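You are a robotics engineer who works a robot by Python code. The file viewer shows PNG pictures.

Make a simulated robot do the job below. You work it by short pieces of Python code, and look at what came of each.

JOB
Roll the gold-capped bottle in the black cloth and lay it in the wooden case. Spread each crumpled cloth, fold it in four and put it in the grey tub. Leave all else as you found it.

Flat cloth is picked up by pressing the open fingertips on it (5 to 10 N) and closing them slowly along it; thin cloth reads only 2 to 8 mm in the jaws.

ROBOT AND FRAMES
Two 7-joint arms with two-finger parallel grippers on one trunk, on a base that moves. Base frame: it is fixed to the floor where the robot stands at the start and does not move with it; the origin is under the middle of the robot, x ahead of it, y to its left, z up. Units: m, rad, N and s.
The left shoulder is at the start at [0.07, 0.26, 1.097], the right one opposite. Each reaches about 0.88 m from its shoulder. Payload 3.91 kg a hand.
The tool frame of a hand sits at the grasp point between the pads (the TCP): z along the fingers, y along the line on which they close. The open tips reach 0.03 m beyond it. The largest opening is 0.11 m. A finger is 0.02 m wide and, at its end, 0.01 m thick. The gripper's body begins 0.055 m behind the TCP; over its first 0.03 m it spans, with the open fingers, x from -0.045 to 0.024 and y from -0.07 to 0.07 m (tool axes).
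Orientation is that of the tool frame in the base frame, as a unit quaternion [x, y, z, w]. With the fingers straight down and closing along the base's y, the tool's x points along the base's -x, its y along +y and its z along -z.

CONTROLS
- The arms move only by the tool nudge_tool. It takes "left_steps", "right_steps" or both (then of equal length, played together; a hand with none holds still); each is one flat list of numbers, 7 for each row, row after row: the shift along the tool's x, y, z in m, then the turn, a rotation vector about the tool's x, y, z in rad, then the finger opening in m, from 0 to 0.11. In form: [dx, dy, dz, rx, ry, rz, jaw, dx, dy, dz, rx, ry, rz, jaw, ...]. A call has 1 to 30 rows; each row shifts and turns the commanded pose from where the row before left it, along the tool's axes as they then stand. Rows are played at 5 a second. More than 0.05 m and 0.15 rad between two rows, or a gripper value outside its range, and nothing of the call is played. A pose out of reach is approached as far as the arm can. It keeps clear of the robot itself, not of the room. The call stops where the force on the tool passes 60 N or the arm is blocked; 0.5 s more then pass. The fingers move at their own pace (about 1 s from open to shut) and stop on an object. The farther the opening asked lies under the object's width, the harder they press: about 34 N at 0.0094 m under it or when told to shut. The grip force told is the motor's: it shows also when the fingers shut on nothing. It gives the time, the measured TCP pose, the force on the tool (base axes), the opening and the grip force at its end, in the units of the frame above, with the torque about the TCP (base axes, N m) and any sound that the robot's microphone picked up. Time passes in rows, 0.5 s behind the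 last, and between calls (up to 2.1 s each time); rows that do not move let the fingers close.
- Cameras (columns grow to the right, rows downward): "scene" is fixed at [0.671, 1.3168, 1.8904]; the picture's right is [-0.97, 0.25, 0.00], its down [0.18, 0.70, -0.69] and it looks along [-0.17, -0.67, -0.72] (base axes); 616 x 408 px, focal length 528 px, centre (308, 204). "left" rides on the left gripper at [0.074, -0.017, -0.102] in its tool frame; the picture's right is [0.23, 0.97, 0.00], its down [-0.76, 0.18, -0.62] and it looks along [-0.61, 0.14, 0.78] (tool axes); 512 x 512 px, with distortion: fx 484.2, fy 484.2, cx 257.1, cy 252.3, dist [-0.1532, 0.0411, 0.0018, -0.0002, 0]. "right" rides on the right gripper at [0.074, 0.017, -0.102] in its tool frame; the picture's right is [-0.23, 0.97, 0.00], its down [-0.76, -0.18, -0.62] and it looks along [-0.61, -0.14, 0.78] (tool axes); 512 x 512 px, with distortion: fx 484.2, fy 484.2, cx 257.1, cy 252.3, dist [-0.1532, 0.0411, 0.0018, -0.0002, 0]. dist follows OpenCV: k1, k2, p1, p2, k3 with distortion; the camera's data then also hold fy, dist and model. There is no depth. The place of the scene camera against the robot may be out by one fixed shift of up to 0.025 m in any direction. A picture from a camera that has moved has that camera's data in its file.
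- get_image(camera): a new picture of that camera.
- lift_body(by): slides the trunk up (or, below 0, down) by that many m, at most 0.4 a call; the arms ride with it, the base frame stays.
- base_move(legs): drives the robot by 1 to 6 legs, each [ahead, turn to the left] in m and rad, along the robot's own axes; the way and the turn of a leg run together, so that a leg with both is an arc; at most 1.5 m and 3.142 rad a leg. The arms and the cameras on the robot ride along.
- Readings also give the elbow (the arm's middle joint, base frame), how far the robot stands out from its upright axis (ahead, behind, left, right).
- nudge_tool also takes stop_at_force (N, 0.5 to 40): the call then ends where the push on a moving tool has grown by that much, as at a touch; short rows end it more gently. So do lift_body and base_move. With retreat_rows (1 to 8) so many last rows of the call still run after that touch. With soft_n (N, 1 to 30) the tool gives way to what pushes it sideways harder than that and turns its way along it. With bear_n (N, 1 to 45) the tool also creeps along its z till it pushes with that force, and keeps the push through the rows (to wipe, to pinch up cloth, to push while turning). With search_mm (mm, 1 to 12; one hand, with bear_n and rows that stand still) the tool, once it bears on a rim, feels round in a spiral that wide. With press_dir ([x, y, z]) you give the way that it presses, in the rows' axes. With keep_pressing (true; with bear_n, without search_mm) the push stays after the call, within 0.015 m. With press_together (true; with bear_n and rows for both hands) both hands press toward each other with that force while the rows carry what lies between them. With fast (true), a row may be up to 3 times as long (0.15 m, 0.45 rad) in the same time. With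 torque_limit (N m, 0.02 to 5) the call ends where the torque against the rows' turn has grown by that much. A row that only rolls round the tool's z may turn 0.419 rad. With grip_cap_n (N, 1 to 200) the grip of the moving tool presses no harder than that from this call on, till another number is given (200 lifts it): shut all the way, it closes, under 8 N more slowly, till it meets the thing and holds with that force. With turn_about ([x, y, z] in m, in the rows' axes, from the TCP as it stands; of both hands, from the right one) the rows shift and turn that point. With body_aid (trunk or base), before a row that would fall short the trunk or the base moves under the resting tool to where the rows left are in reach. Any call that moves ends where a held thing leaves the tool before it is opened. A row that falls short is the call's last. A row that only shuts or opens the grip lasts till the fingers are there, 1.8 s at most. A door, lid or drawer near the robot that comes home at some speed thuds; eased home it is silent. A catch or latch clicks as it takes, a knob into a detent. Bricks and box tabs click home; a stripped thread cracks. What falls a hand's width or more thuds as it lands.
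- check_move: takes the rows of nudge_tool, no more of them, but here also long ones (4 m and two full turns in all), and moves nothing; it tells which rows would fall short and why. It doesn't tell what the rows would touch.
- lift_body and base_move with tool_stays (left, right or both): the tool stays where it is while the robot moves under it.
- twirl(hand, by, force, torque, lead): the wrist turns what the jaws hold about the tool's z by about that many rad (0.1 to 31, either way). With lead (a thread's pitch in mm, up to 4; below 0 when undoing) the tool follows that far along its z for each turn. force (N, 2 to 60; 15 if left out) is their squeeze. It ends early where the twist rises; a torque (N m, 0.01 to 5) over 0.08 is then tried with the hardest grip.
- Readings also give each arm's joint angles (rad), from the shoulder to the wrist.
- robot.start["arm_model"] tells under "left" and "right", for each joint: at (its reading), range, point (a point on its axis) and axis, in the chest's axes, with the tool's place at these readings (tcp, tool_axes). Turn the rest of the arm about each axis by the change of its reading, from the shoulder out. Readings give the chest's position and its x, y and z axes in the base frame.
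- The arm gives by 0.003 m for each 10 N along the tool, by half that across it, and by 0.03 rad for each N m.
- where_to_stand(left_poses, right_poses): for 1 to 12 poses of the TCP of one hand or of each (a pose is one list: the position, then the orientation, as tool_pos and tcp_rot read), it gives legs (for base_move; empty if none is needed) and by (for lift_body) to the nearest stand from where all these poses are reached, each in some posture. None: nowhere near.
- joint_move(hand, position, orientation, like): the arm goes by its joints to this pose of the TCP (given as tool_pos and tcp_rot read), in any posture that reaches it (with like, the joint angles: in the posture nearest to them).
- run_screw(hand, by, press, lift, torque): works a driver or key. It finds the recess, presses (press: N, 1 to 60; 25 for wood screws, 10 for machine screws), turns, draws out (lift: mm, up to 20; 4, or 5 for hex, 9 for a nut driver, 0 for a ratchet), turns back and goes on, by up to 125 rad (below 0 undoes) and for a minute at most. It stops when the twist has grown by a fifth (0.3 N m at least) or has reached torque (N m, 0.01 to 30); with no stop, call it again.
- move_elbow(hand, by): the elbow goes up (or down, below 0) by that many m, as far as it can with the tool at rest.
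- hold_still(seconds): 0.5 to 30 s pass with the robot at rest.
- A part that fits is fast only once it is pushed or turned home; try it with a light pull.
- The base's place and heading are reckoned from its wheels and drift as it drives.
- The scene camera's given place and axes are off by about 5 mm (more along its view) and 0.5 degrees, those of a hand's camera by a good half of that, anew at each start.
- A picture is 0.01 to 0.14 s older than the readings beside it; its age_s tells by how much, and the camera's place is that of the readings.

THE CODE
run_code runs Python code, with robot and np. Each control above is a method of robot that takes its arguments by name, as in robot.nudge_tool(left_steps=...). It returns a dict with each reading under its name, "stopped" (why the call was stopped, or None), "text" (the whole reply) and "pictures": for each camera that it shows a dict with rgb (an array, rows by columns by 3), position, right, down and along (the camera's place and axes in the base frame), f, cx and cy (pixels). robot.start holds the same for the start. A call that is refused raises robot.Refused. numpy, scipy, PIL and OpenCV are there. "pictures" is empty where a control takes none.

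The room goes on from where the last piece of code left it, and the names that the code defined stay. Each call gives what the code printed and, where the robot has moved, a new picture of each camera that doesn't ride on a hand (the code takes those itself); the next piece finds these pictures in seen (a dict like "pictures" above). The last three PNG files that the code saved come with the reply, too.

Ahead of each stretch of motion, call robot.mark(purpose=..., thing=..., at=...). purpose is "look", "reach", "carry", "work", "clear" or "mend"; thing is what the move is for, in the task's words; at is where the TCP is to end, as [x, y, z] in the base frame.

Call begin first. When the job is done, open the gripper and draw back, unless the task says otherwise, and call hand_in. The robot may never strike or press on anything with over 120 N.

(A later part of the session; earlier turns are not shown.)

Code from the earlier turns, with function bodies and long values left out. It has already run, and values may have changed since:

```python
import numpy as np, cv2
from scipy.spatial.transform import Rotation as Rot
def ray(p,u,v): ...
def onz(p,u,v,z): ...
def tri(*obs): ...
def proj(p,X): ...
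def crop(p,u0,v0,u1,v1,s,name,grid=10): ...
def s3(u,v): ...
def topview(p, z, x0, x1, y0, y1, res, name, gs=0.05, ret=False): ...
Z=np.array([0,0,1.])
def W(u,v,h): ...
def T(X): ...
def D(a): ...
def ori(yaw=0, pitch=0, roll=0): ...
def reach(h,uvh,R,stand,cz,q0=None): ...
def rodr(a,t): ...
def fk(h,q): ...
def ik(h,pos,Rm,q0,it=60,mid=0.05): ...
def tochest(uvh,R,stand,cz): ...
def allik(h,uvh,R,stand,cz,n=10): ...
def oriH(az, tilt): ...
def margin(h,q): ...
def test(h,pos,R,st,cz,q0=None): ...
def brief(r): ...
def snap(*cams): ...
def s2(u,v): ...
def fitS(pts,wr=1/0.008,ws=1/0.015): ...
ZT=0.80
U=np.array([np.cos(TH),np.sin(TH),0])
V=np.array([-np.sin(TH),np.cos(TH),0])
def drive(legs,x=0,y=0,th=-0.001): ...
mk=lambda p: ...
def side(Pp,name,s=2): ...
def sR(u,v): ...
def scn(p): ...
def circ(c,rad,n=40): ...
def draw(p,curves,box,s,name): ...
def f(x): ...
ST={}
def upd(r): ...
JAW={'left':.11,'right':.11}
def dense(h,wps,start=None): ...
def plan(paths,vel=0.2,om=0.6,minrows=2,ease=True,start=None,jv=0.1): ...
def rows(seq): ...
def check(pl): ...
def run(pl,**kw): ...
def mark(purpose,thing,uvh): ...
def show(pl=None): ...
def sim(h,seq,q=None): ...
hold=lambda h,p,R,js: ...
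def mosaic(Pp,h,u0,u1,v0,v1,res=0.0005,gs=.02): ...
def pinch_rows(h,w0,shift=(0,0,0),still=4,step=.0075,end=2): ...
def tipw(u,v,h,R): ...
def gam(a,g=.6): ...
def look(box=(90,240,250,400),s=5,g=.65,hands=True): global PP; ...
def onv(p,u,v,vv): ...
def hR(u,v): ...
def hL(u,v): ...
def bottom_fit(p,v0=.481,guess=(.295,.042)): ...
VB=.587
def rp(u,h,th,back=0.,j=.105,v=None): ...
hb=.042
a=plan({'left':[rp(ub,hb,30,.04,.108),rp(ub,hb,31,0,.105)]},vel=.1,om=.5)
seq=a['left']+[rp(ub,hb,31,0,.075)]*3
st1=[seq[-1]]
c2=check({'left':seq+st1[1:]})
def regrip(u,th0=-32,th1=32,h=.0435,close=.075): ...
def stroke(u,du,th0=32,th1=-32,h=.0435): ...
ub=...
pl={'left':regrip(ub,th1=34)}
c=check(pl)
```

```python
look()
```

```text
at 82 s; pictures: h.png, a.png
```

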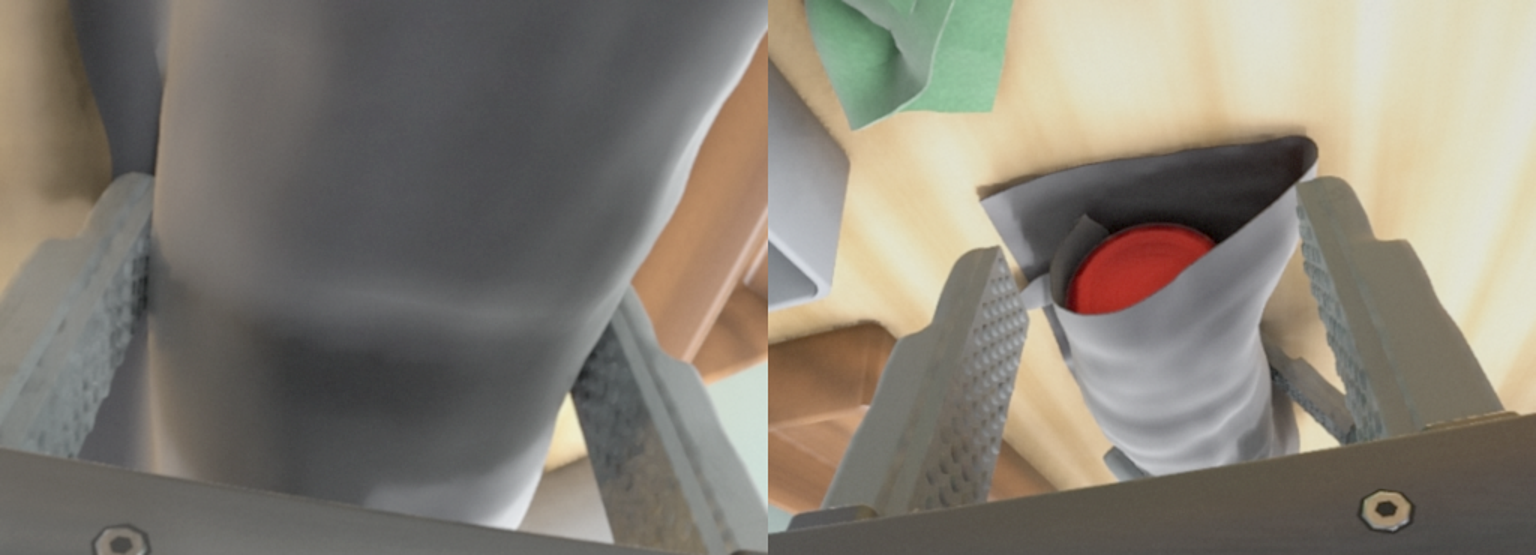

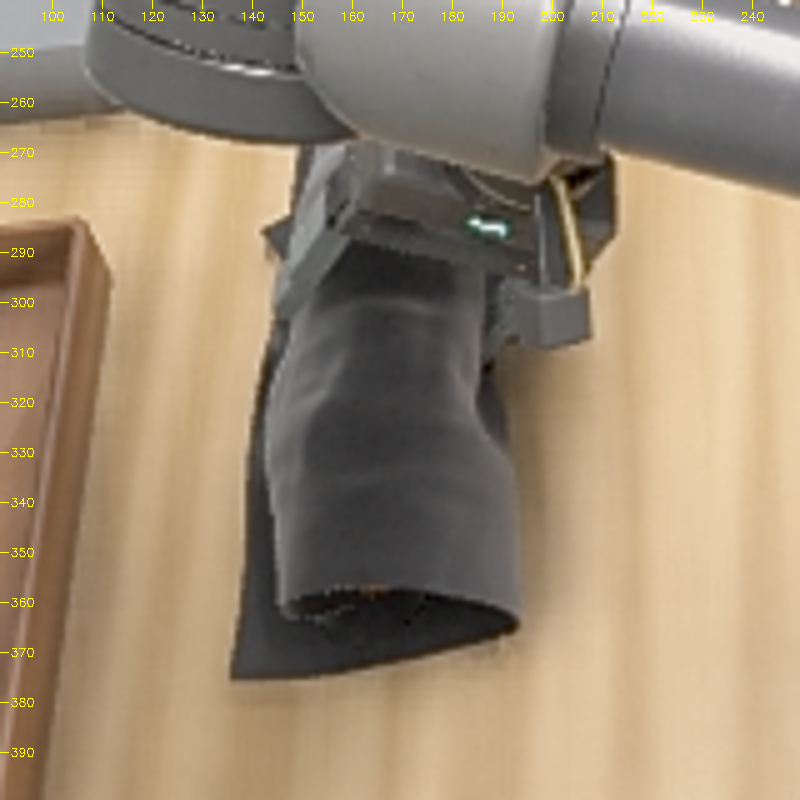

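```python
def stroke2(u,du,th0,th1,lift=.02,h=.0435):
    seq=[(ST['left']['p'].copy(),ST['left']['R'],.075)]
    for s_,l in zip([.02,.08,.18,.29,.40,.51,.62,.73,.84,.93,.98,1.],[.3,.65,.9,1,1,1,.92,.75,.5,.25,.08,0]):
        seq.append(rp(u+du*s_**1.5,h+l*lift,th0+(th1-th0)*s_,0,.075))
    return seq
pl={'left':stroke2(ub,.004,34,-34,.016)};c=check(pl);print(c)
if 'short' not in c:
    mark('work','gold-capped bottle',pl['left'][-1][0]);run(pl);show(pl);ub+=.004;look()
```

```text
every row is in reach
stop: None t 84.9 chest z 1.1667 []
  left [0.3384 0.5868 0.0656] F [ 2.8  2.2 10.7] w 0.0833 28.0 q [ 1.7  -0.21 -2.3   1.01 -1.2   1.05  1.16] err [ 2.1 -0.2  3.9] mm 0.8 deg
  right [0.2995 0.355  0.1356] F [0.1 0.1 0. ] w 0.0594 0.1 q [ 1.72  0.87 -1.74  2.12 -1.05  0.18  1.29]
at 85 s; pictures: scene, h.png, a.png
```

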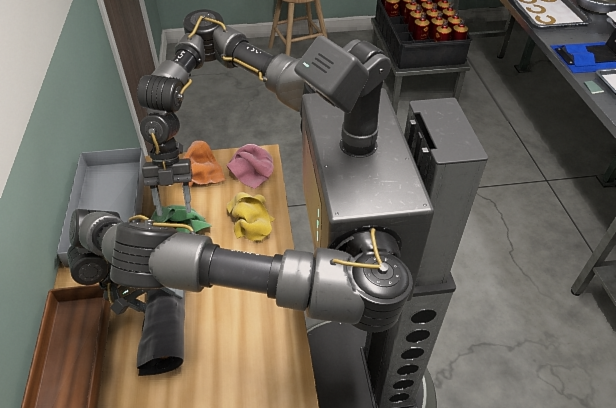

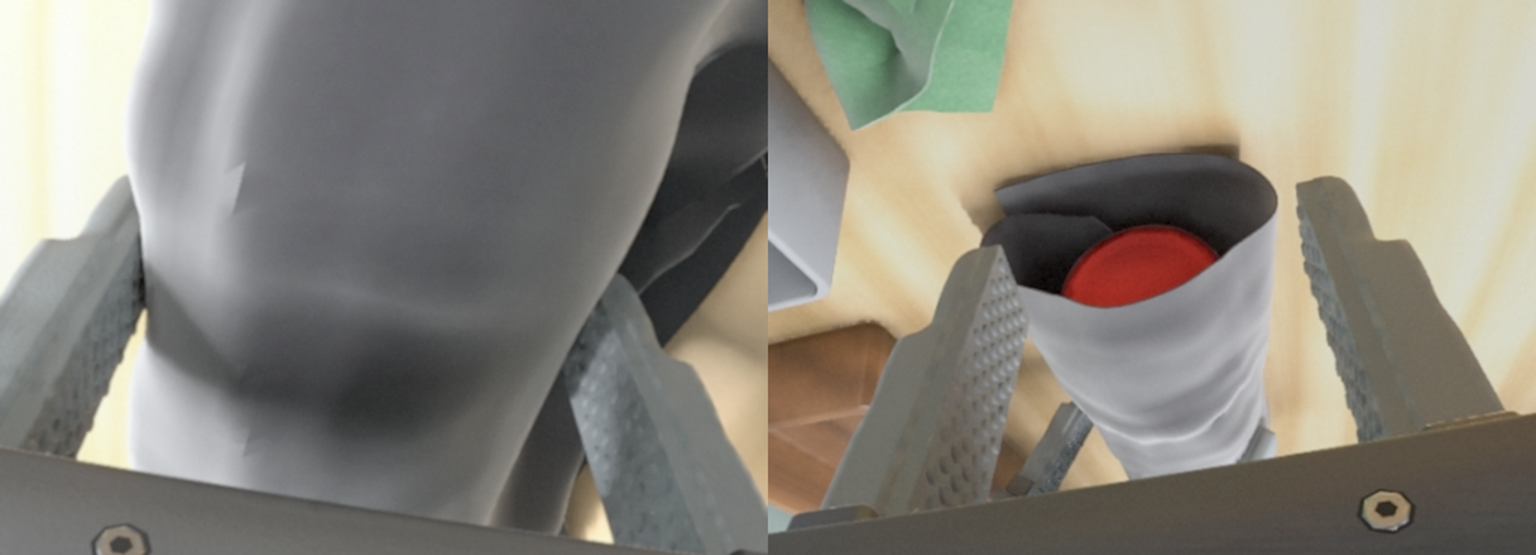

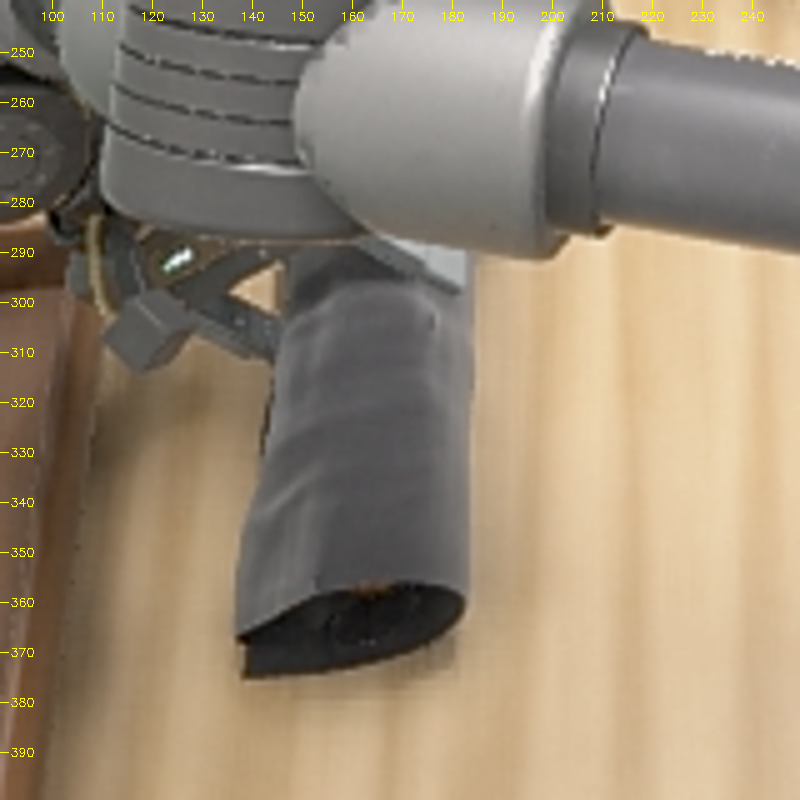

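```python
def zoom(cam,box,s,name,g=.5):
    q=dict(PP[cam]);q['rgb']=gam(q['rgb'],g);crop(q,*box,s,name,20)
zoom('left',(312,0,512,370),3,'a.png',.42);zoom('right',(120,80,360,330),4,'b.png',.45);zoom('scene',(125,320,195,390),12,'c.png',.45)
```

```text
at 85 s; pictures: a.png, b.png, c.png
```

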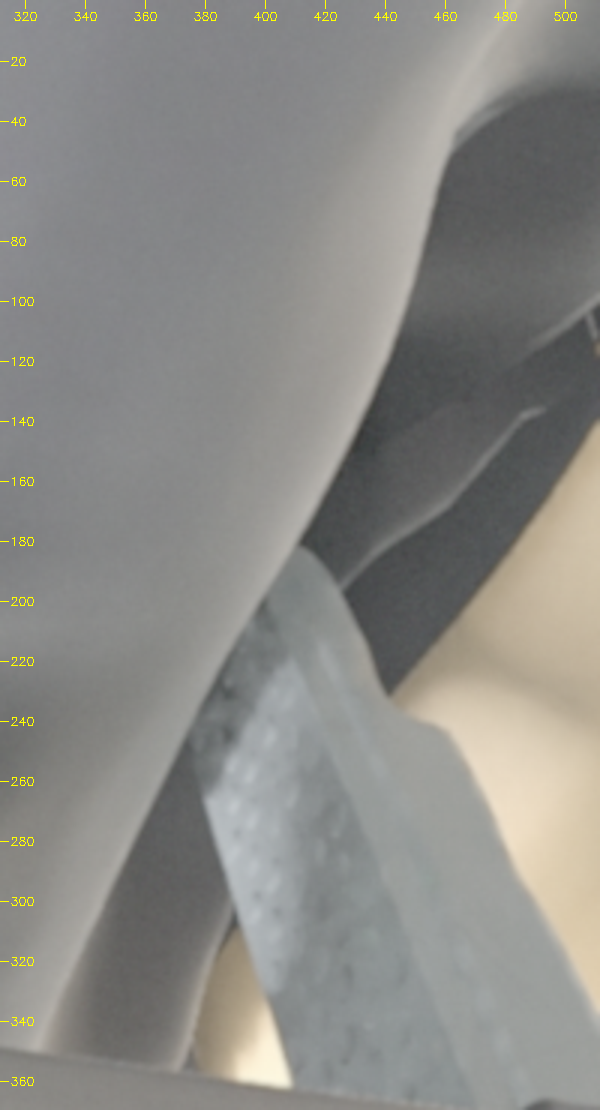

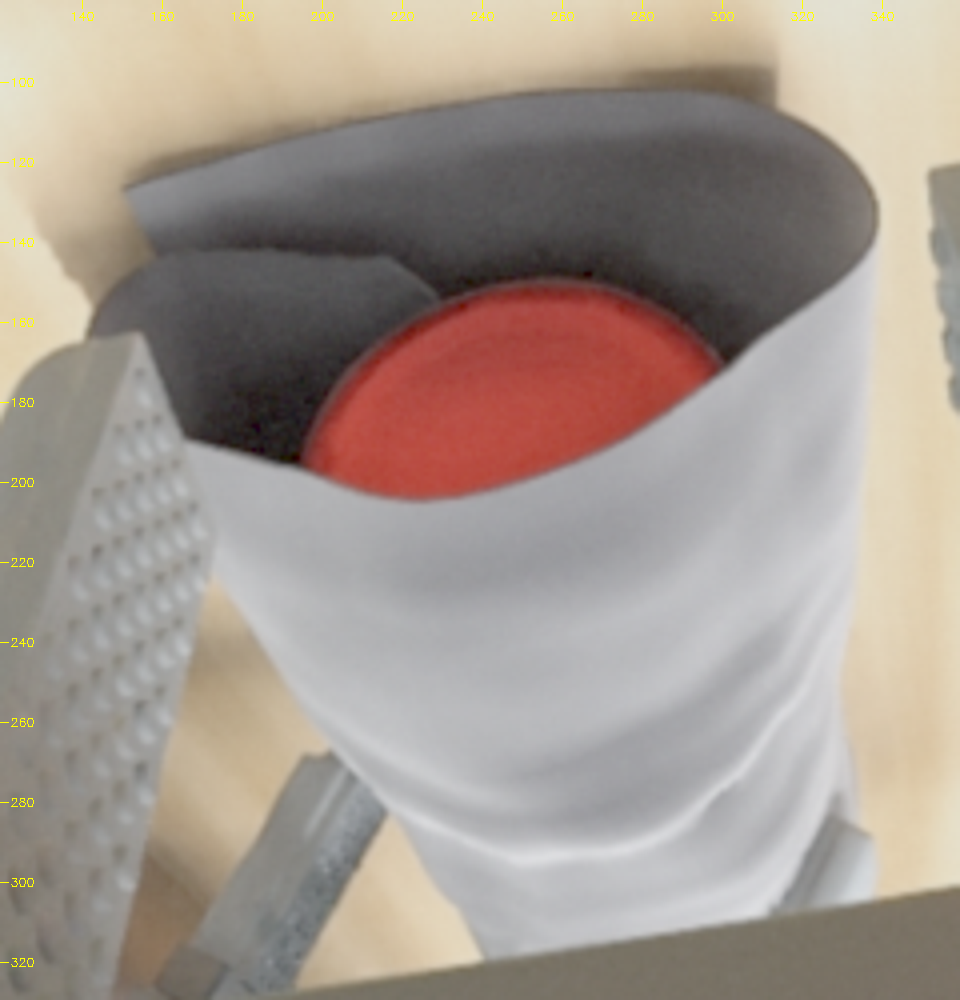

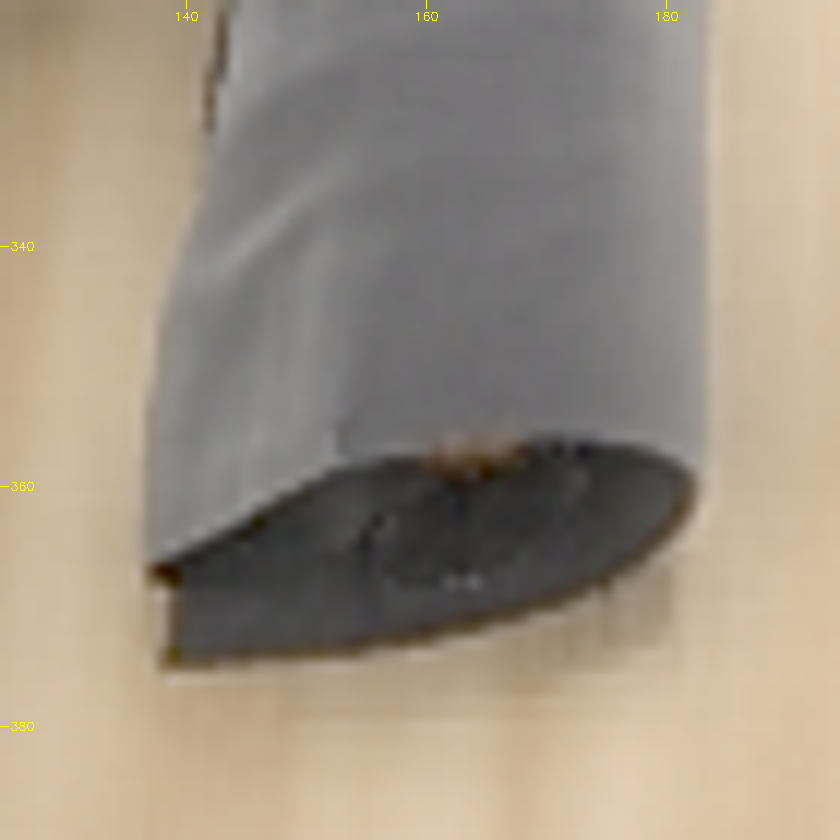

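```python
def roll_seq(u0,u1,th0,th1,lift=None,h=.0445,j=.075,start=None):
    n=int(np.ceil(abs(th1-th0)/7.8))+2
    wt=np.ones(n);wt[0]=wt[-1]=.35;wt[1]=wt[-2]=.75;ss=np.cumsum(wt)/wt.sum()
    seq=[start or (ST['left']['p'].copy(),ST['left']['R'],j)]
    for s_ in ss: seq.append(rp(u0+(u1-u0)*s_,h+(lift(s_) if lift else 0),th0+(th1-th0)*s_,0,j))
    return seq
a=roll_seq(.324,.27,-34,33,lambda s:.003)
b=roll_seq(.27,.215,-33,33,start=a[-1])
for th,u in((33,.215),(42,.21),(50,.205),(33,.23)):
    e=rp(u,.0445+max(0,th-33)*.001,th)
    print(th,u,check({'left':[a[0],a[5],a[-1],e]})[:200], test('left',e[0],e[1],(-.1546,.57),1.167,ST['left']['q']),test('left',e[0],e[1],(-.21,.57),1.167,ST['left']['q']))
```

```text
33 0.215 left hand would fall short: row 3 (row 3: joint 2, 5 at its end (1 is at the shoulder); short by 0.018 m and 0.0 rad; the last pose is in reach with the trunk moved by 0.15 m; with body_aid the robot  X0.020 0.07/j2
42 0.21 left hand would fall short: row 3 (row 3: joint 2, 5 at its end (1 is at the shoulder); short by 0.043 m and 0.105 rad; the last pose is in reach with the trunk moved by 0.15 m; with body_aid the robo X0.068 X0.024
50 0.205 left hand would fall short: row 3 (row 3: joint 2, 5 at its end (1 is at the shoulder); short by 0.056 m and 0.227 rad; the last pose is in reach with the trunk moved by 0.15 m; with body_aid the robo X0.093 X0.074
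33 0.23 every row is in reach X0.012 0.12/j2
at 85 s; pictures: scene
```

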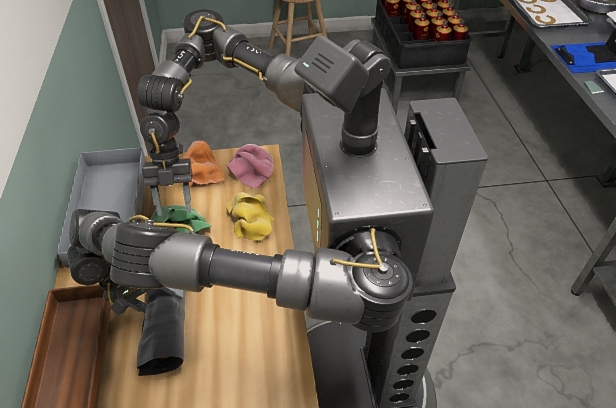

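```python
pl={'left':roll_seq(.326,.275,-34,33,h=.0475)};c=check(pl);print(c)
if 'short' not in c:
    mark('mend','black cloth',pl['left'][-1][0]);run(pl);show(pl);look((110,250,230,390),6,.55)
```

```text
every row is in reach
stop: None t 87.3 chest z 1.1688 []
  left [0.2594 0.5868 0.0642] F [-2.5 -1.1 10.3] w 0.0836 29.5 q [ 1.86 -0.33 -2.18  2.19 -1.3  -0.51  2.53] err [-3.6 -0.2 -1.8] mm 0.4 deg
  right [0.2989 0.3545 0.1362] F [ 0.6 -0.4  0.1] w 0.0594 0.0 q [ 1.72  0.87 -1.75  2.12 -1.05  0.18  1.29]
at 88 s; pictures: scene, h.png, a.png
```

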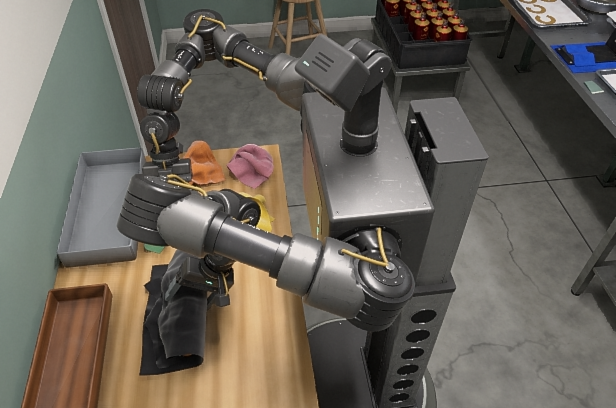

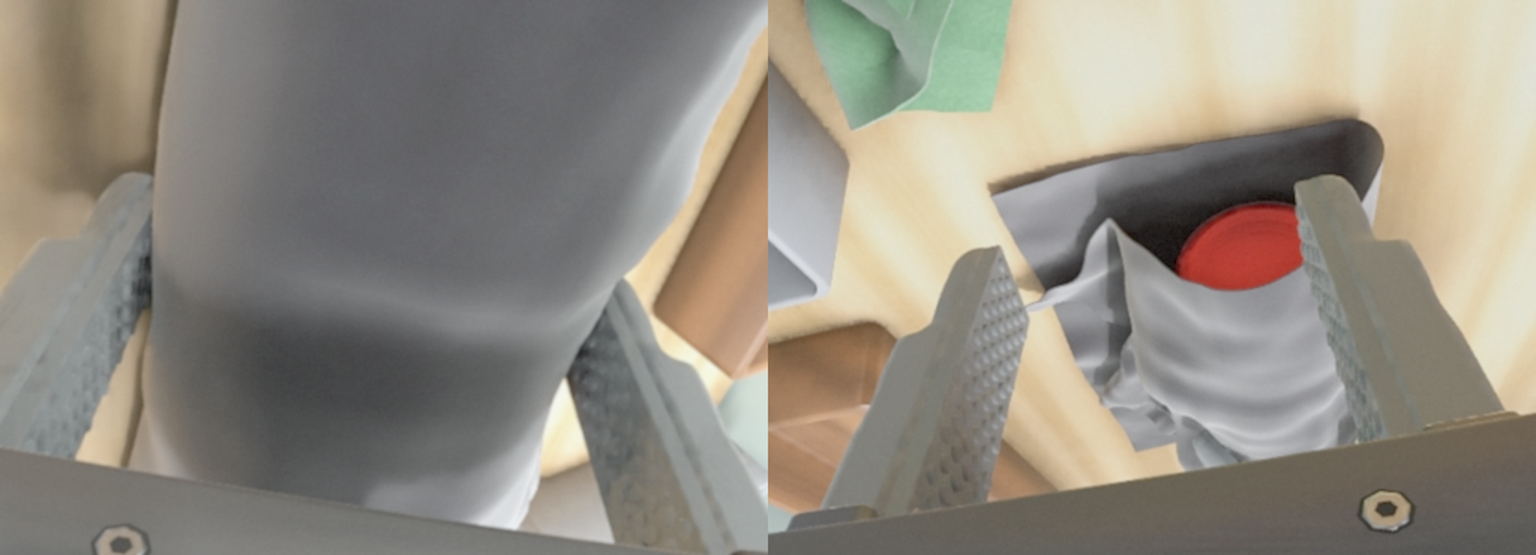

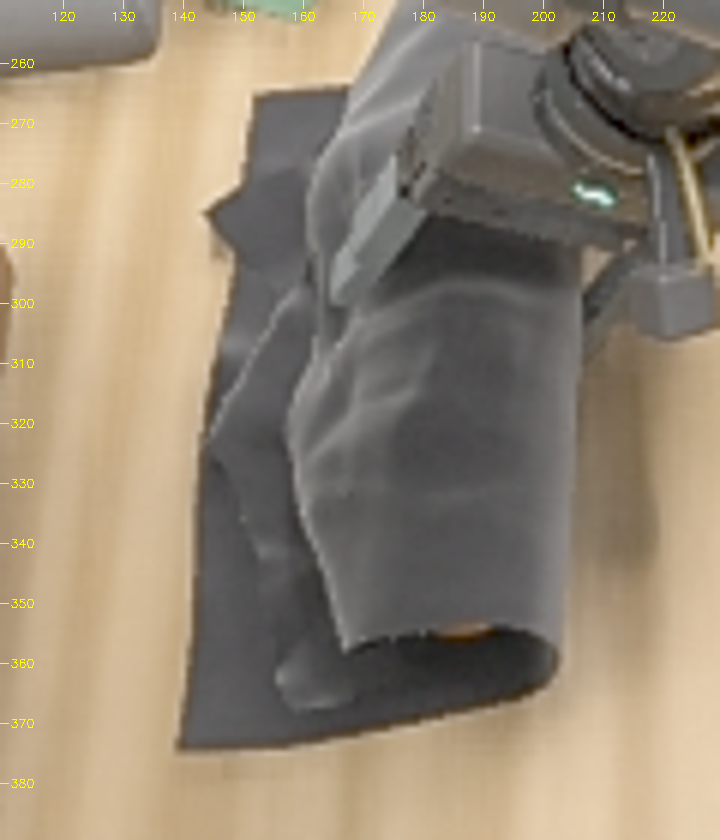

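```python
TS=[(.205,.048,55),(.21,.046,48),(.224,.044,33),(.272,.044,-33),(.32,.044,-33)]
for su_ in (-.21,-.23,-.25,-.27):
  for sv_ in (.57,):
    for cz in (1.06,1.11,1.167,1.22):
        print(su_,cz,' '.join('%d:'%th+test('left',*rp(u,h,th)[:2],(su_,sv_),cz,ST['left']['q']) for u,h,th in TS))
S3=PP['scene']
print([T(onz(S3,*uv,ZT))[:2].round(3) for uv in [(152,265),(139,374),(143,285),(144,322),(153,345),(157,366)]])
print(T(onz(S3,186.5,354.5,ZT+.028)))
```

```text
-0.21 1.06 55:X0.065 48:X0.026 33:0.17/j2 -33:0.20/j2 -33:X0.013
-0.21 1.11 55:X0.078 48:X0.059 33:0.12/j2 -33:0.20/j2 -33:X0.015
-0.21 1.167 55:X0.100 48:X0.072 33:0.10/j2 -33:0.17/j2 -33:X0.016
-0.21 1.22 55:X0.098 48:X0.080 33:0.11/j2 -33:0.14/j2 -33:X0.021
-0.23 1.06 55:X0.059 48:X0.017 33:0.21/j2 -33:0.08/j3 -33:X0.031
-0.23 1.11 55:X0.073 48:X0.028 33:0.17/j2 -33:0.09/j3 -33:X0.028
-0.23 1.167 55:X0.092 48:X0.034 33:0.15/j2 -33:0.06/j3 -33:X0.029
-0.23 1.22 55:X0.091 48:X0.035 33:0.13/j5 -33:X0.003 -33:X0.034
-0.25 1.06 55:X0.056 48:X0.007 33:0.25/j2 -33:X0.008 -33:X0.044
-0.25 1.11 55:X0.069 48:X0.018 33:0.22/j2 -33:X0.007 -33:X0.041
-0.25 1.167 55:X0.080 48:X0.024 33:0.18/j5 -33:X0.011 -33:X0.042
-0.25 1.22 55:X0.086 48:X0.024 33:0.15/j5 -33:X0.016 -33:X0.047
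-0.27 1.06 55:X0.024 48:0.05/j2 33:0.26/j5 -33:X0.026 -33:X0.059
-0.27 1.11 55:X0.034 48:X0.007 33:0.23/j5 -33:X0.023 -33:X0.055
-0.27 1.167 55:X0.077 48:X0.013 33:0.20/j5 -33:X0.024 -33:X0.055
-0.27 1.22 55:X0.038 48:X0.013 33:0.17/j5 -33:X0.029 -33:X0.060
[array([0.367, 0.441]), array([0.377, 0.734]), array([0.385, 0.5  ]), array([0.375, 0.605]), array([0.351, 0.668]), array([0.34, 0.72])]
[0.27146134 0.71666565 0.028     ]
at 88 s; pictures: none, as the robot has not moved
```

```python
def rp2(u,h,th,back=0.,j=.105,lean=0.,side=0.,v=None):
    R=Rot.from_rotvec(-V*np.radians(th))*ori(-90,0,-lean)
    zt=R.apply([0,0,1]);zt=np.array([zt@U,zt@V,zt@Z]);t=np.radians(th)
    return (np.array([u,VB if v is None else v,h])-(0.022+back)*zt+side*np.array([np.cos(t),0,np.sin(t)]),R,j)
TS=[(.195,.052,68),(.205,.048,55),(.224,.044,33),(.272,.044,-33),(.32,.044,-33)]
for lean in (20,35):
  for su_ in (-.155,-.19,-.23):
    for cz in (1.11,1.167,1.25):
        print(lean,su_,cz,' '.join('%d:'%th+test('left',*rp2(u,h,th,lean=lean)[:2],(su_,.57),cz,ST['left']['q']) for u,h,th in TS))
```

```text
20 -0.155 1.11 68:X0.039 55:X0.202 33:X0.015 -33:0.44/j5 -33:0.42/j5
20 -0.155 1.167 68:X0.017 55:0.05/j4 33:0.07/j4 -33:0.43/j5 -33:0.41/j5
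20 -0.155 1.25 68:X0.149 55:X0.097 33:0.15/j5 -33:0.42/j5 -33:0.40/j5
20 -0.19 1.11 68:X0.017 55:X0.198 33:0.07/j4 -33:0.42/j5 -33:0.41/j5
20 -0.19 1.167 68:X0.004 55:X0.171 33:0.16/j4 -33:0.42/j5 -33:0.41/j5
20 -0.19 1.25 68:X0.136 55:X0.085 33:0.32/j5 -33:0.40/j5 -33:0.36/j2
20 -0.23 1.11 68:X0.197 55:X0.037 33:0.20/j4 -33:0.41/j5 -33:0.30/j3
20 -0.23 1.167 68:X0.101 55:X0.052 33:0.28/j4 -33:0.40/j5 -33:0.26/j3
20 -0.23 1.25 68:X0.123 55:X0.078 33:0.45/j4 -33:0.39/j2 -33:0.10/j3
35 -0.155 1.11 68:X0.039 55:X0.044 33:X0.019 -33:0.54/j5 -33:0.51/j5
35 -0.155 1.167 68:X0.006 55:X0.006 33:0.07/j4 -33:0.53/j5 -33:0.51/j5
35 -0.155 1.25 68:X0.023 55:0.16/j6 33:X0.046 -33:0.53/j5 -33:0.51/j5
35 -0.19 1.11 68:X0.020 55:X0.024 33:0.06/j4 -33:0.52/j5 -33:0.50/j5
35 -0.19 1.167 68:0.07/j6 55:0.08/j4 33:0.16/j4 -33:0.52/j5 -33:0.50/j5
35 -0.19 1.25 68:X0.010 55:0.05/j3 33:0.34/j4 -33:0.52/j5 -33:0.50/j5
35 -0.23 1.11 68:0.05/j4 55:0.05/j4 33:0.19/j4 -33:0.50/j5 -33:0.49/j5
35 -0.23 1.167 68:0.14/j6 55:0.07/j5 33:0.28/j4 -33:0.50/j5 -33:0.50/j5
35 -0.23 1.25 68:0.05/j3 55:X0.017 33:0.44/j4 -33:0.50/j5 -33:0.44/j2
at 88 s; pictures: none, as the robot has not moved
```

```python
def trace(h,seq,st,cz,q):
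    worst=(9,0);emax=0
    for p,R,j in seq:
        pp,Rm=tochest(p,R,st,cz);q,e=ik(h,pp,Rm,q,it=24,mid=0.02);m=margin(h,q);emax=max(emax,e)
        if m[0]<worst[0]: worst=m
    return q,('%.2f/j%d'%worst if emax<2e-3 else 'X%.3f'%emax)
for lean in (12,20,28):
  for su_ in (-.24,-.27,-.30):
    for cz in (1.11,1.167):
        q=ST['left']['q'];o=[]
        q,m=trace('left',[rp2(.272,.044,th,lean=lean) for th in np.linspace(33,-33,6)],(su_,.57),cz,q);o.append(m)
        q,m=trace('left',[rp2(.272-(th+33)*.00073,.046,th,lean=lean) for th in np.linspace(-33,45,7)],(su_,.57),cz,q);o.append(m)
        q2,m=trace('left',[rp2(.272-(th+33)*.00073,.048,th,lean=lean) for th in np.linspace(45,58,3)],(su_,.57),cz,q);o.append(m)
        q,m=trace('left',[rp2(.272+(33-th)*.00073,.046,th,lean=lean) for th in np.linspace(33,-33,7)],(su_,.57),cz,q);o.append(m)
        print(lean,su_,cz,o)
```

```text
12 -0.24 1.11 ['0.31/j5', '0.10/j2', 'X0.068', 'X0.003']
12 -0.24 1.167 ['0.29/j2', '0.06/j5', 'X0.069', 'X0.007']
12 -0.27 1.11 ['0.15/j3', '0.15/j3', 'X0.055', 'X0.026']
12 -0.27 1.167 ['0.11/j3', '0.11/j5', 'X0.061', 'X0.033']
12 -0.3 1.11 ['X0.010', 'X0.010', 'X0.009', 'X0.056']
12 -0.3 1.167 ['X0.014', 'X0.014', 'X0.011', 'X0.080']
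20 -0.24 1.11 ['0.34/j5', '0.13/j4', 'X0.043', '0.24/j3']
20 -0.24 1.167 ['0.33/j5', '0.11/j5', 'X0.059', '0.19/j3']
20 -0.27 1.11 ['0.35/j5', '0.22/j4', 'X0.021', '0.05/j3']
20 -0.27 1.167 ['0.31/j2', '0.28/j5', 'X0.053', 'X0.006']
20 -0.3 1.11 ['0.15/j3', '0.15/j3', '0.05/j5', 'X0.026']
20 -0.3 1.167 ['0.10/j3', '0.10/j3', '0.36/j4', 'X0.040']
28 -0.24 1.11 ['0.37/j4', '0.12/j4', '0.06/j3', '0.35/j5']
28 -0.24 1.167 ['0.39/j5', '0.23/j4', 'X0.009', '0.33/j5']
28 -0.27 1.11 ['0.37/j5', '0.21/j4', '0.16/j4', '0.24/j3']
28 -0.27 1.167 ['0.37/j5', '0.31/j4', '0.28/j4', '0.18/j3']
28 -0.3 1.11 ['0.37/j2', '0.31/j4', '0.24/j4', '0.06/j3']
28 -0.3 1.167 ['0.32/j2', '0.32/j3', '0.35/j4', 'X0.005']
at 88 s; pictures: none, as the robot has not moved
```

```python
LEAN=28
def rq(u,h,th,back=0.,j=.105,side=0.,lean=None): return rp2(u,h,th,back+.003,j,LEAN if lean is None else lean,side)
mark('mend','black cloth',rq(.272,.0435,-31)[0])
r=upd(robot.base_move(legs=[[-0.112,0.0]],tool_stays='left'));show();print(T([*r['robot x, y, heading'][:2],ZT]))
s0=(ST['left']['p'].copy(),ST['left']['R'],.075)
ub=.272
seq=[s0,rp2(ub,.0455,33,0,.092),rp2(ub,.0465,33,0,.103),rp2(ub,.0465,33,.004,.105)]
for s_,b in zip([.03,.13,.25,.37,.49,.61,.73,.85,.95,1],[.018,.032,.04,.044,.046,.046,.046,.044,.042,.04]):
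    seq.append(rp2(ub,.0455,33-62*s_,b,.11,LEAN*s_))
rs=[(ST['right']['p'].copy(),ST['right']['R'],.06)]+[(ST['right']['p'].copy(),ST['right']['R'],.11)]*(len(seq)-1)
pl={'left':seq,'right':rs};c=check(pl);print(c)
if 'short' not in c:
    run(pl);show(pl);look((110,250,230,390),6,.55)
```

```text
stop: None t 90.2 chest z 1.1678 []
  left [0.2588 0.5872 0.0646] F [-5.4  1.2  9.4] w 0.0836 29.9 q [ 1.83 -0.12 -2.18  1.86 -1.1  -0.45  1.96] 
  right [0.1867 0.3542 0.1364] F [0.5 0.  0. ] w 0.0594 0.0 q [ 1.72  0.87 -1.75  2.12 -1.05  0.18  1.29] 
[-0.26288753  0.56869528  0.        ]
every row is in reach
stop: None t 93.4 chest z 1.1673 []
  left [0.3004 0.616  0.0925] F [-0.2 -0.1 -0.1] w 0.1096 0.1 q [ 1.66  0.15 -2.08  1.09 -0.88  0.97  1.28] err [ 1.9 -0.1 -0.9] mm 0.4 deg
  right [0.1882 0.3545 0.1354] F [ 0.5 -0.1 -0.2] w 0.11 0.0 q [ 1.72  0.87 -1.74  2.13 -1.05  0.18  1.29] err [ 1.6  0.3 -1. ] mm 0.0 deg
at 93 s; pictures: scene, h.png, a.png
```

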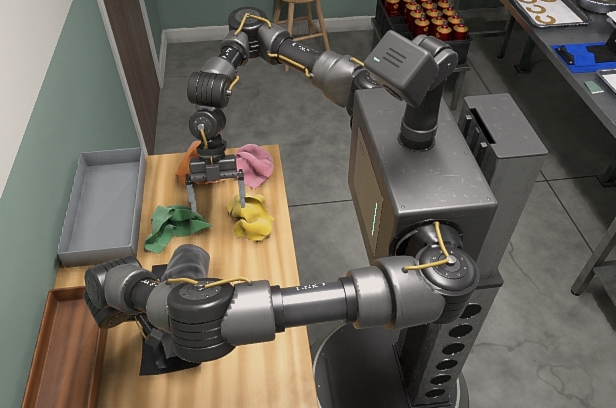

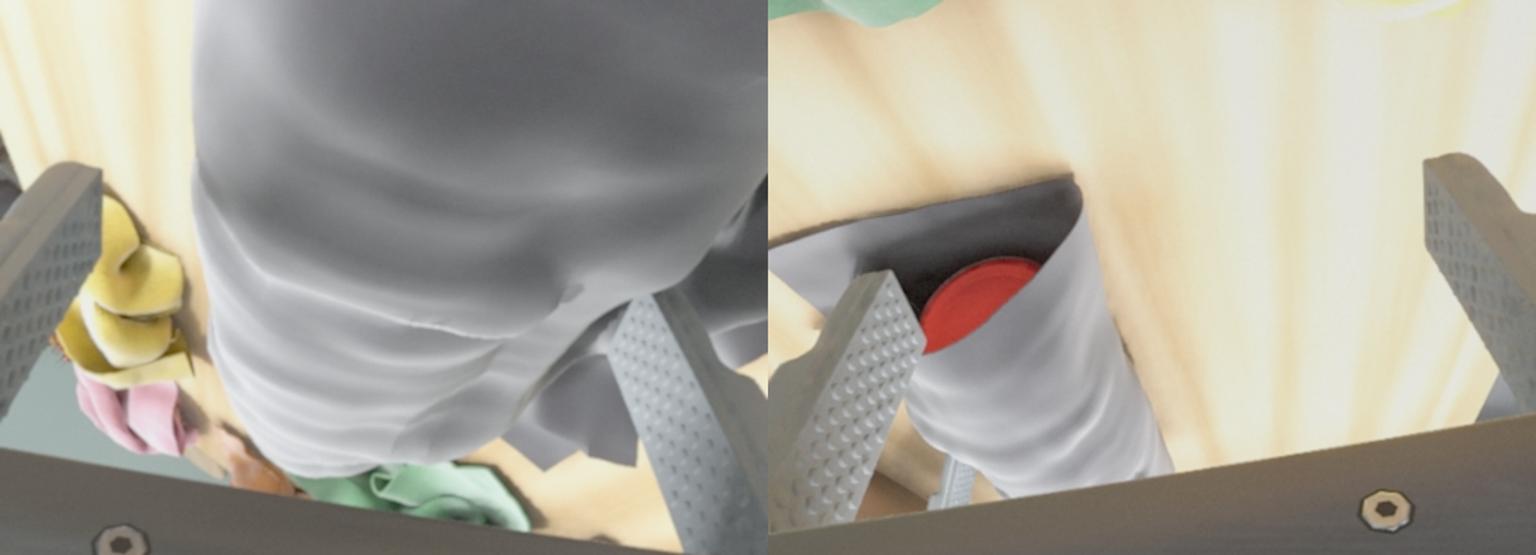

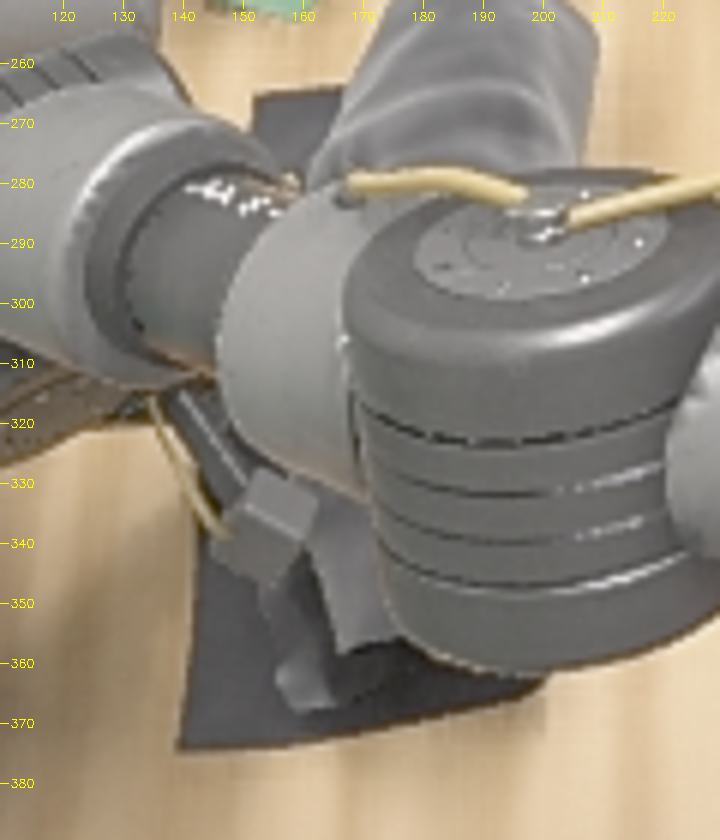

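```python
def fitdisc(p,v0=.481,h0=.040,r0=.0335):
    q=bottom_fit(p,v0)[:,[0,2]]
    # only the lower rim is the bottle's own outline
    best=None
    for u in np.arange(.15,.4,.0005):
        for hh in np.arange(.034,.048,.001):
            d=np.hypot(q[:,0]-u,q[:,1]-hh)-r0; sc=(np.abs(d)<.0015).sum()-3*(d>.002).sum()
            if best is None or sc>best[0]: best=(sc,u,hh)
    return best,len(q)
print(fitdisc(PP['right']))
print([T(onz(PP['left'],*hL(*uv),ZT+.045)).round(3) for uv in [(195,10),(193,150),(208,300)]])
```

```text
((np.int64(16), np.float64(0.27300000000000013), np.float64(0.038000000000000006)), 32)
[array([0.215, 0.607, 0.045]), array([0.212, 0.554, 0.045]), array([0.216, 0.464, 0.045])]
at 93 s; pictures: none, as the robot has not moved
```

```python
s0=(ST['left']['p'].copy(),ST['left']['R'],.11)
seq=[s0]+[rq(ub,.0445,-29,b,j) for b,j in [(.027,.11),(.013,.108),(.003,.105),(0,.103),(0,.075),(0,.075),(0,.075)]]
def roll_q(u0,u1,th0,th1,lift=None,h=.0455,start=None):
    n=int(np.ceil(abs(th1-th0)/7.8))+2
    wt=np.ones(n);wt[0]=wt[-1]=.35;wt[1]=wt[-2]=.75;ss=np.cumsum(wt)/wt.sum()
    seq=[start or (ST['left']['p'].copy(),ST['left']['R'],.075)]
    for s_ in ss:
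        th=th0+(th1-th0)*s_; t=np.radians(abs(th)); need=max(0,.053*np.sin(t)+.010*np.cos(t)+.006-h)
        seq.append(rq(u0+(u1-u0)*s_,h+need+(lift(s_) if lift else 0),th,0,.075))
    return seq
b=roll_q(ub,.208,-29,55,start=seq[-1])
c=check({'left':seq+b[1:]});print(c)
if 'short' not in c:
    mark('mend','black cloth',b[-1][0]);pl={'left':seq};run(pl);show(pl)
    if not ST['r']['stopped'] and .08<ST['left']['w']<.095:
        pl={'left':roll_q(ub,.208,-29,55)};run(pl);show(pl)
    look((120,250,250,390),6,.55)
```

```text
every row is in reach
stop: None t 95.7 chest z 1.1673 []
  left [0.2824 0.5988 0.0635] F [ 0.8 -0.6 -0.3] w 0.0835 29.7 q [ 1.61  0.14 -2.04  1.14 -0.87  0.87  1.32] err [-0.3  0.1 -0.3] mm 0.3 deg
  right [0.1883 0.3543 0.1353] F [ 0.6 -0.1 -0.2] w 0.11 0.2 q [ 1.72  0.87 -1.74  2.13 -1.05  0.18  1.29] 
stop: None t 99.0 chest z 1.1671 []
  left [0.1906 0.5988 0.0646] F [ 0.  -0.4 -9.9] w 0.0832 28.9 q [ 1.14  0.49 -1.99  2.28  0.51 -1.24 -0.16] err [ 0.7  0.  -3.2] mm 2.2 deg
  right [0.1889 0.3541 0.135 ] F [ 0.2  0.2 -0.2] w 0.11 0.1 q [ 1.72  0.87 -1.74  2.13 -1.05  0.18  1.29]
at 99 s; pictures: scene, h.png, a.png
```

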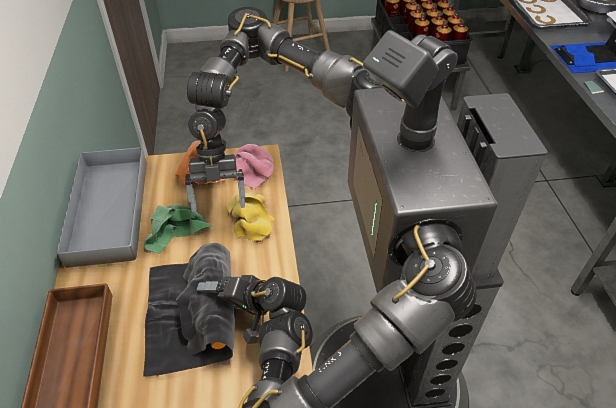

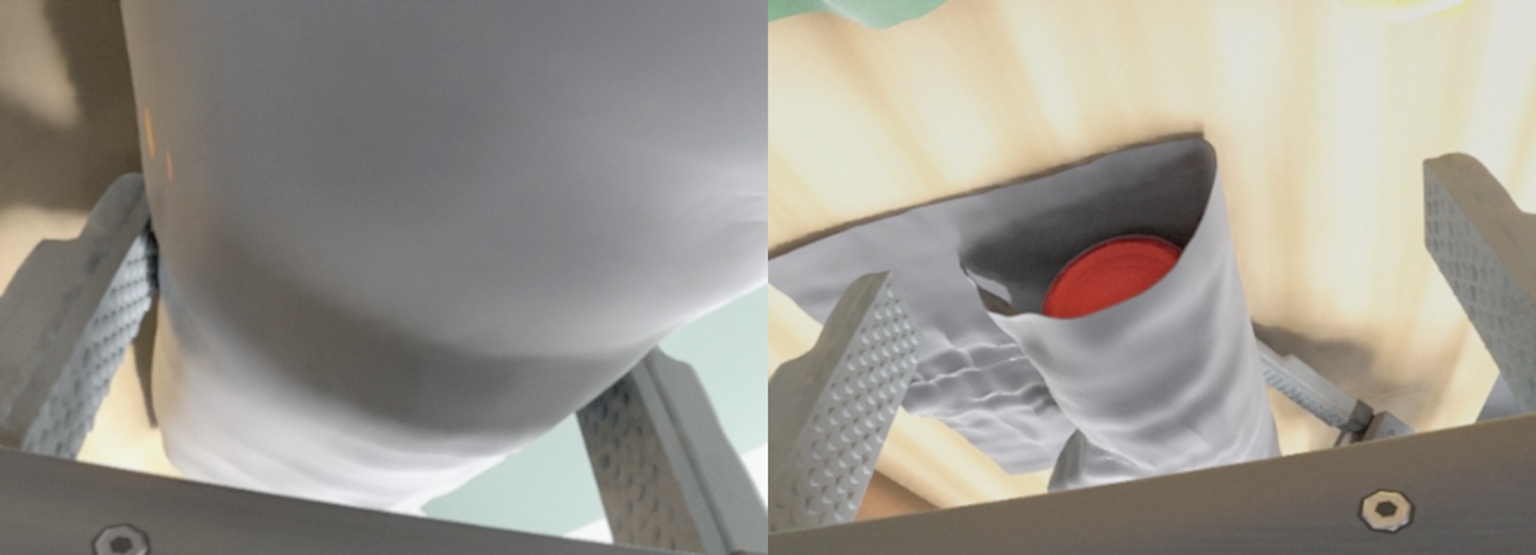

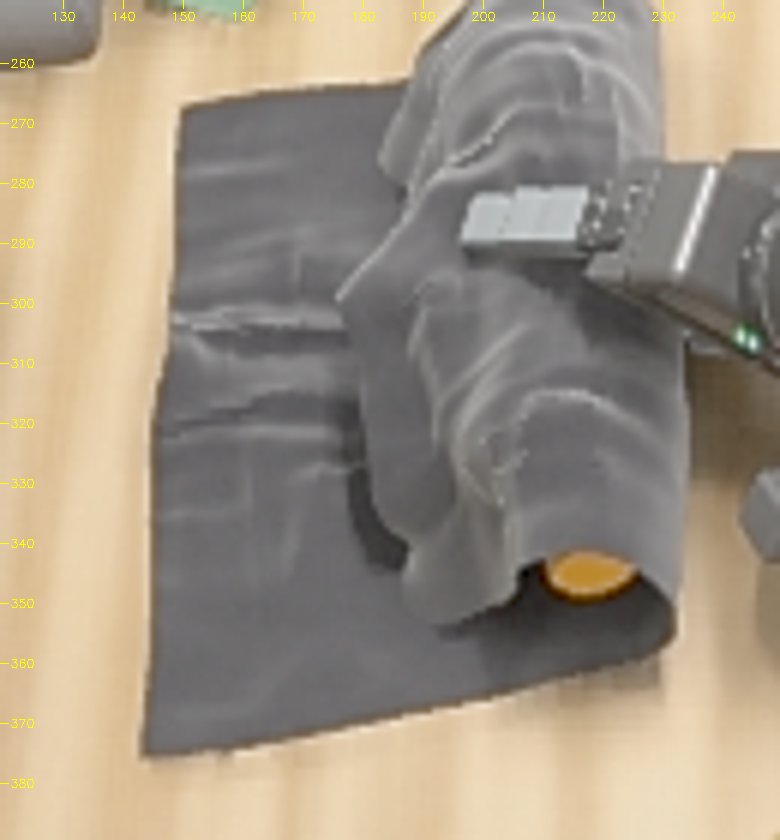

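```python
zoom('right',(70,130,330,340),5,'b.png',.6);zoom('scene',(165,255,245,365),10,'a.png',.6)
for uv in [(176,299),(180,322),(183,336),(187,349),(193,354),(183,277)]:
    print(uv,[ (T(onz(PP['scene'],*uv,ZT+h))[:2].round(3).tolist(), proj(PP['right'],onz(PP['scene'],*uv,ZT+h)).round(0).tolist()) for h in (.02,.045,.07)])
print(fitdisc(PP['right']),T(ST['r']['left_elbow']),T(onz(PP['scene'],218,345,ZT+.048)))
```

```text
(176, 299) [([0.3, 0.565], [160.0, 256.0]), ([0.295, 0.582], [174.0, 292.0]), ([0.29, 0.599], [188.0, 327.0])]
(180, 322) [([0.289, 0.629], [198.0, 283.0]), ([0.284, 0.645], [210.0, 314.0]), ([0.28, 0.66], [221.0, 344.0])]
(183, 336) [([0.281, 0.666], [218.0, 296.0]), ([0.277, 0.681], [228.0, 325.0]), ([0.273, 0.695], [238.0, 353.0])]
(187, 349) [([0.272, 0.699], [236.0, 306.0]), ([0.268, 0.713], [245.0, 332.0]), ([0.264, 0.727], [254.0, 359.0])]
(193, 354) [([0.259, 0.713], [251.0, 308.0]), ([0.255, 0.727], [260.0, 334.0]), ([0.251, 0.74], [268.0, 360.0])]
(183, 277) [([0.285, 0.504], [147.0, 214.0]), ([0.28, 0.522], [163.0, 257.0]), ([0.276, 0.54], [180.0, 299.0])]
((np.int64(19), np.float64(0.21750000000000005), np.float64(0.04100000000000001)), 34) [0.11711239 0.98215512 0.212     ] [0.20129647 0.71417548 0.048     ]
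at 99 s; pictures: b.png, a.png
```

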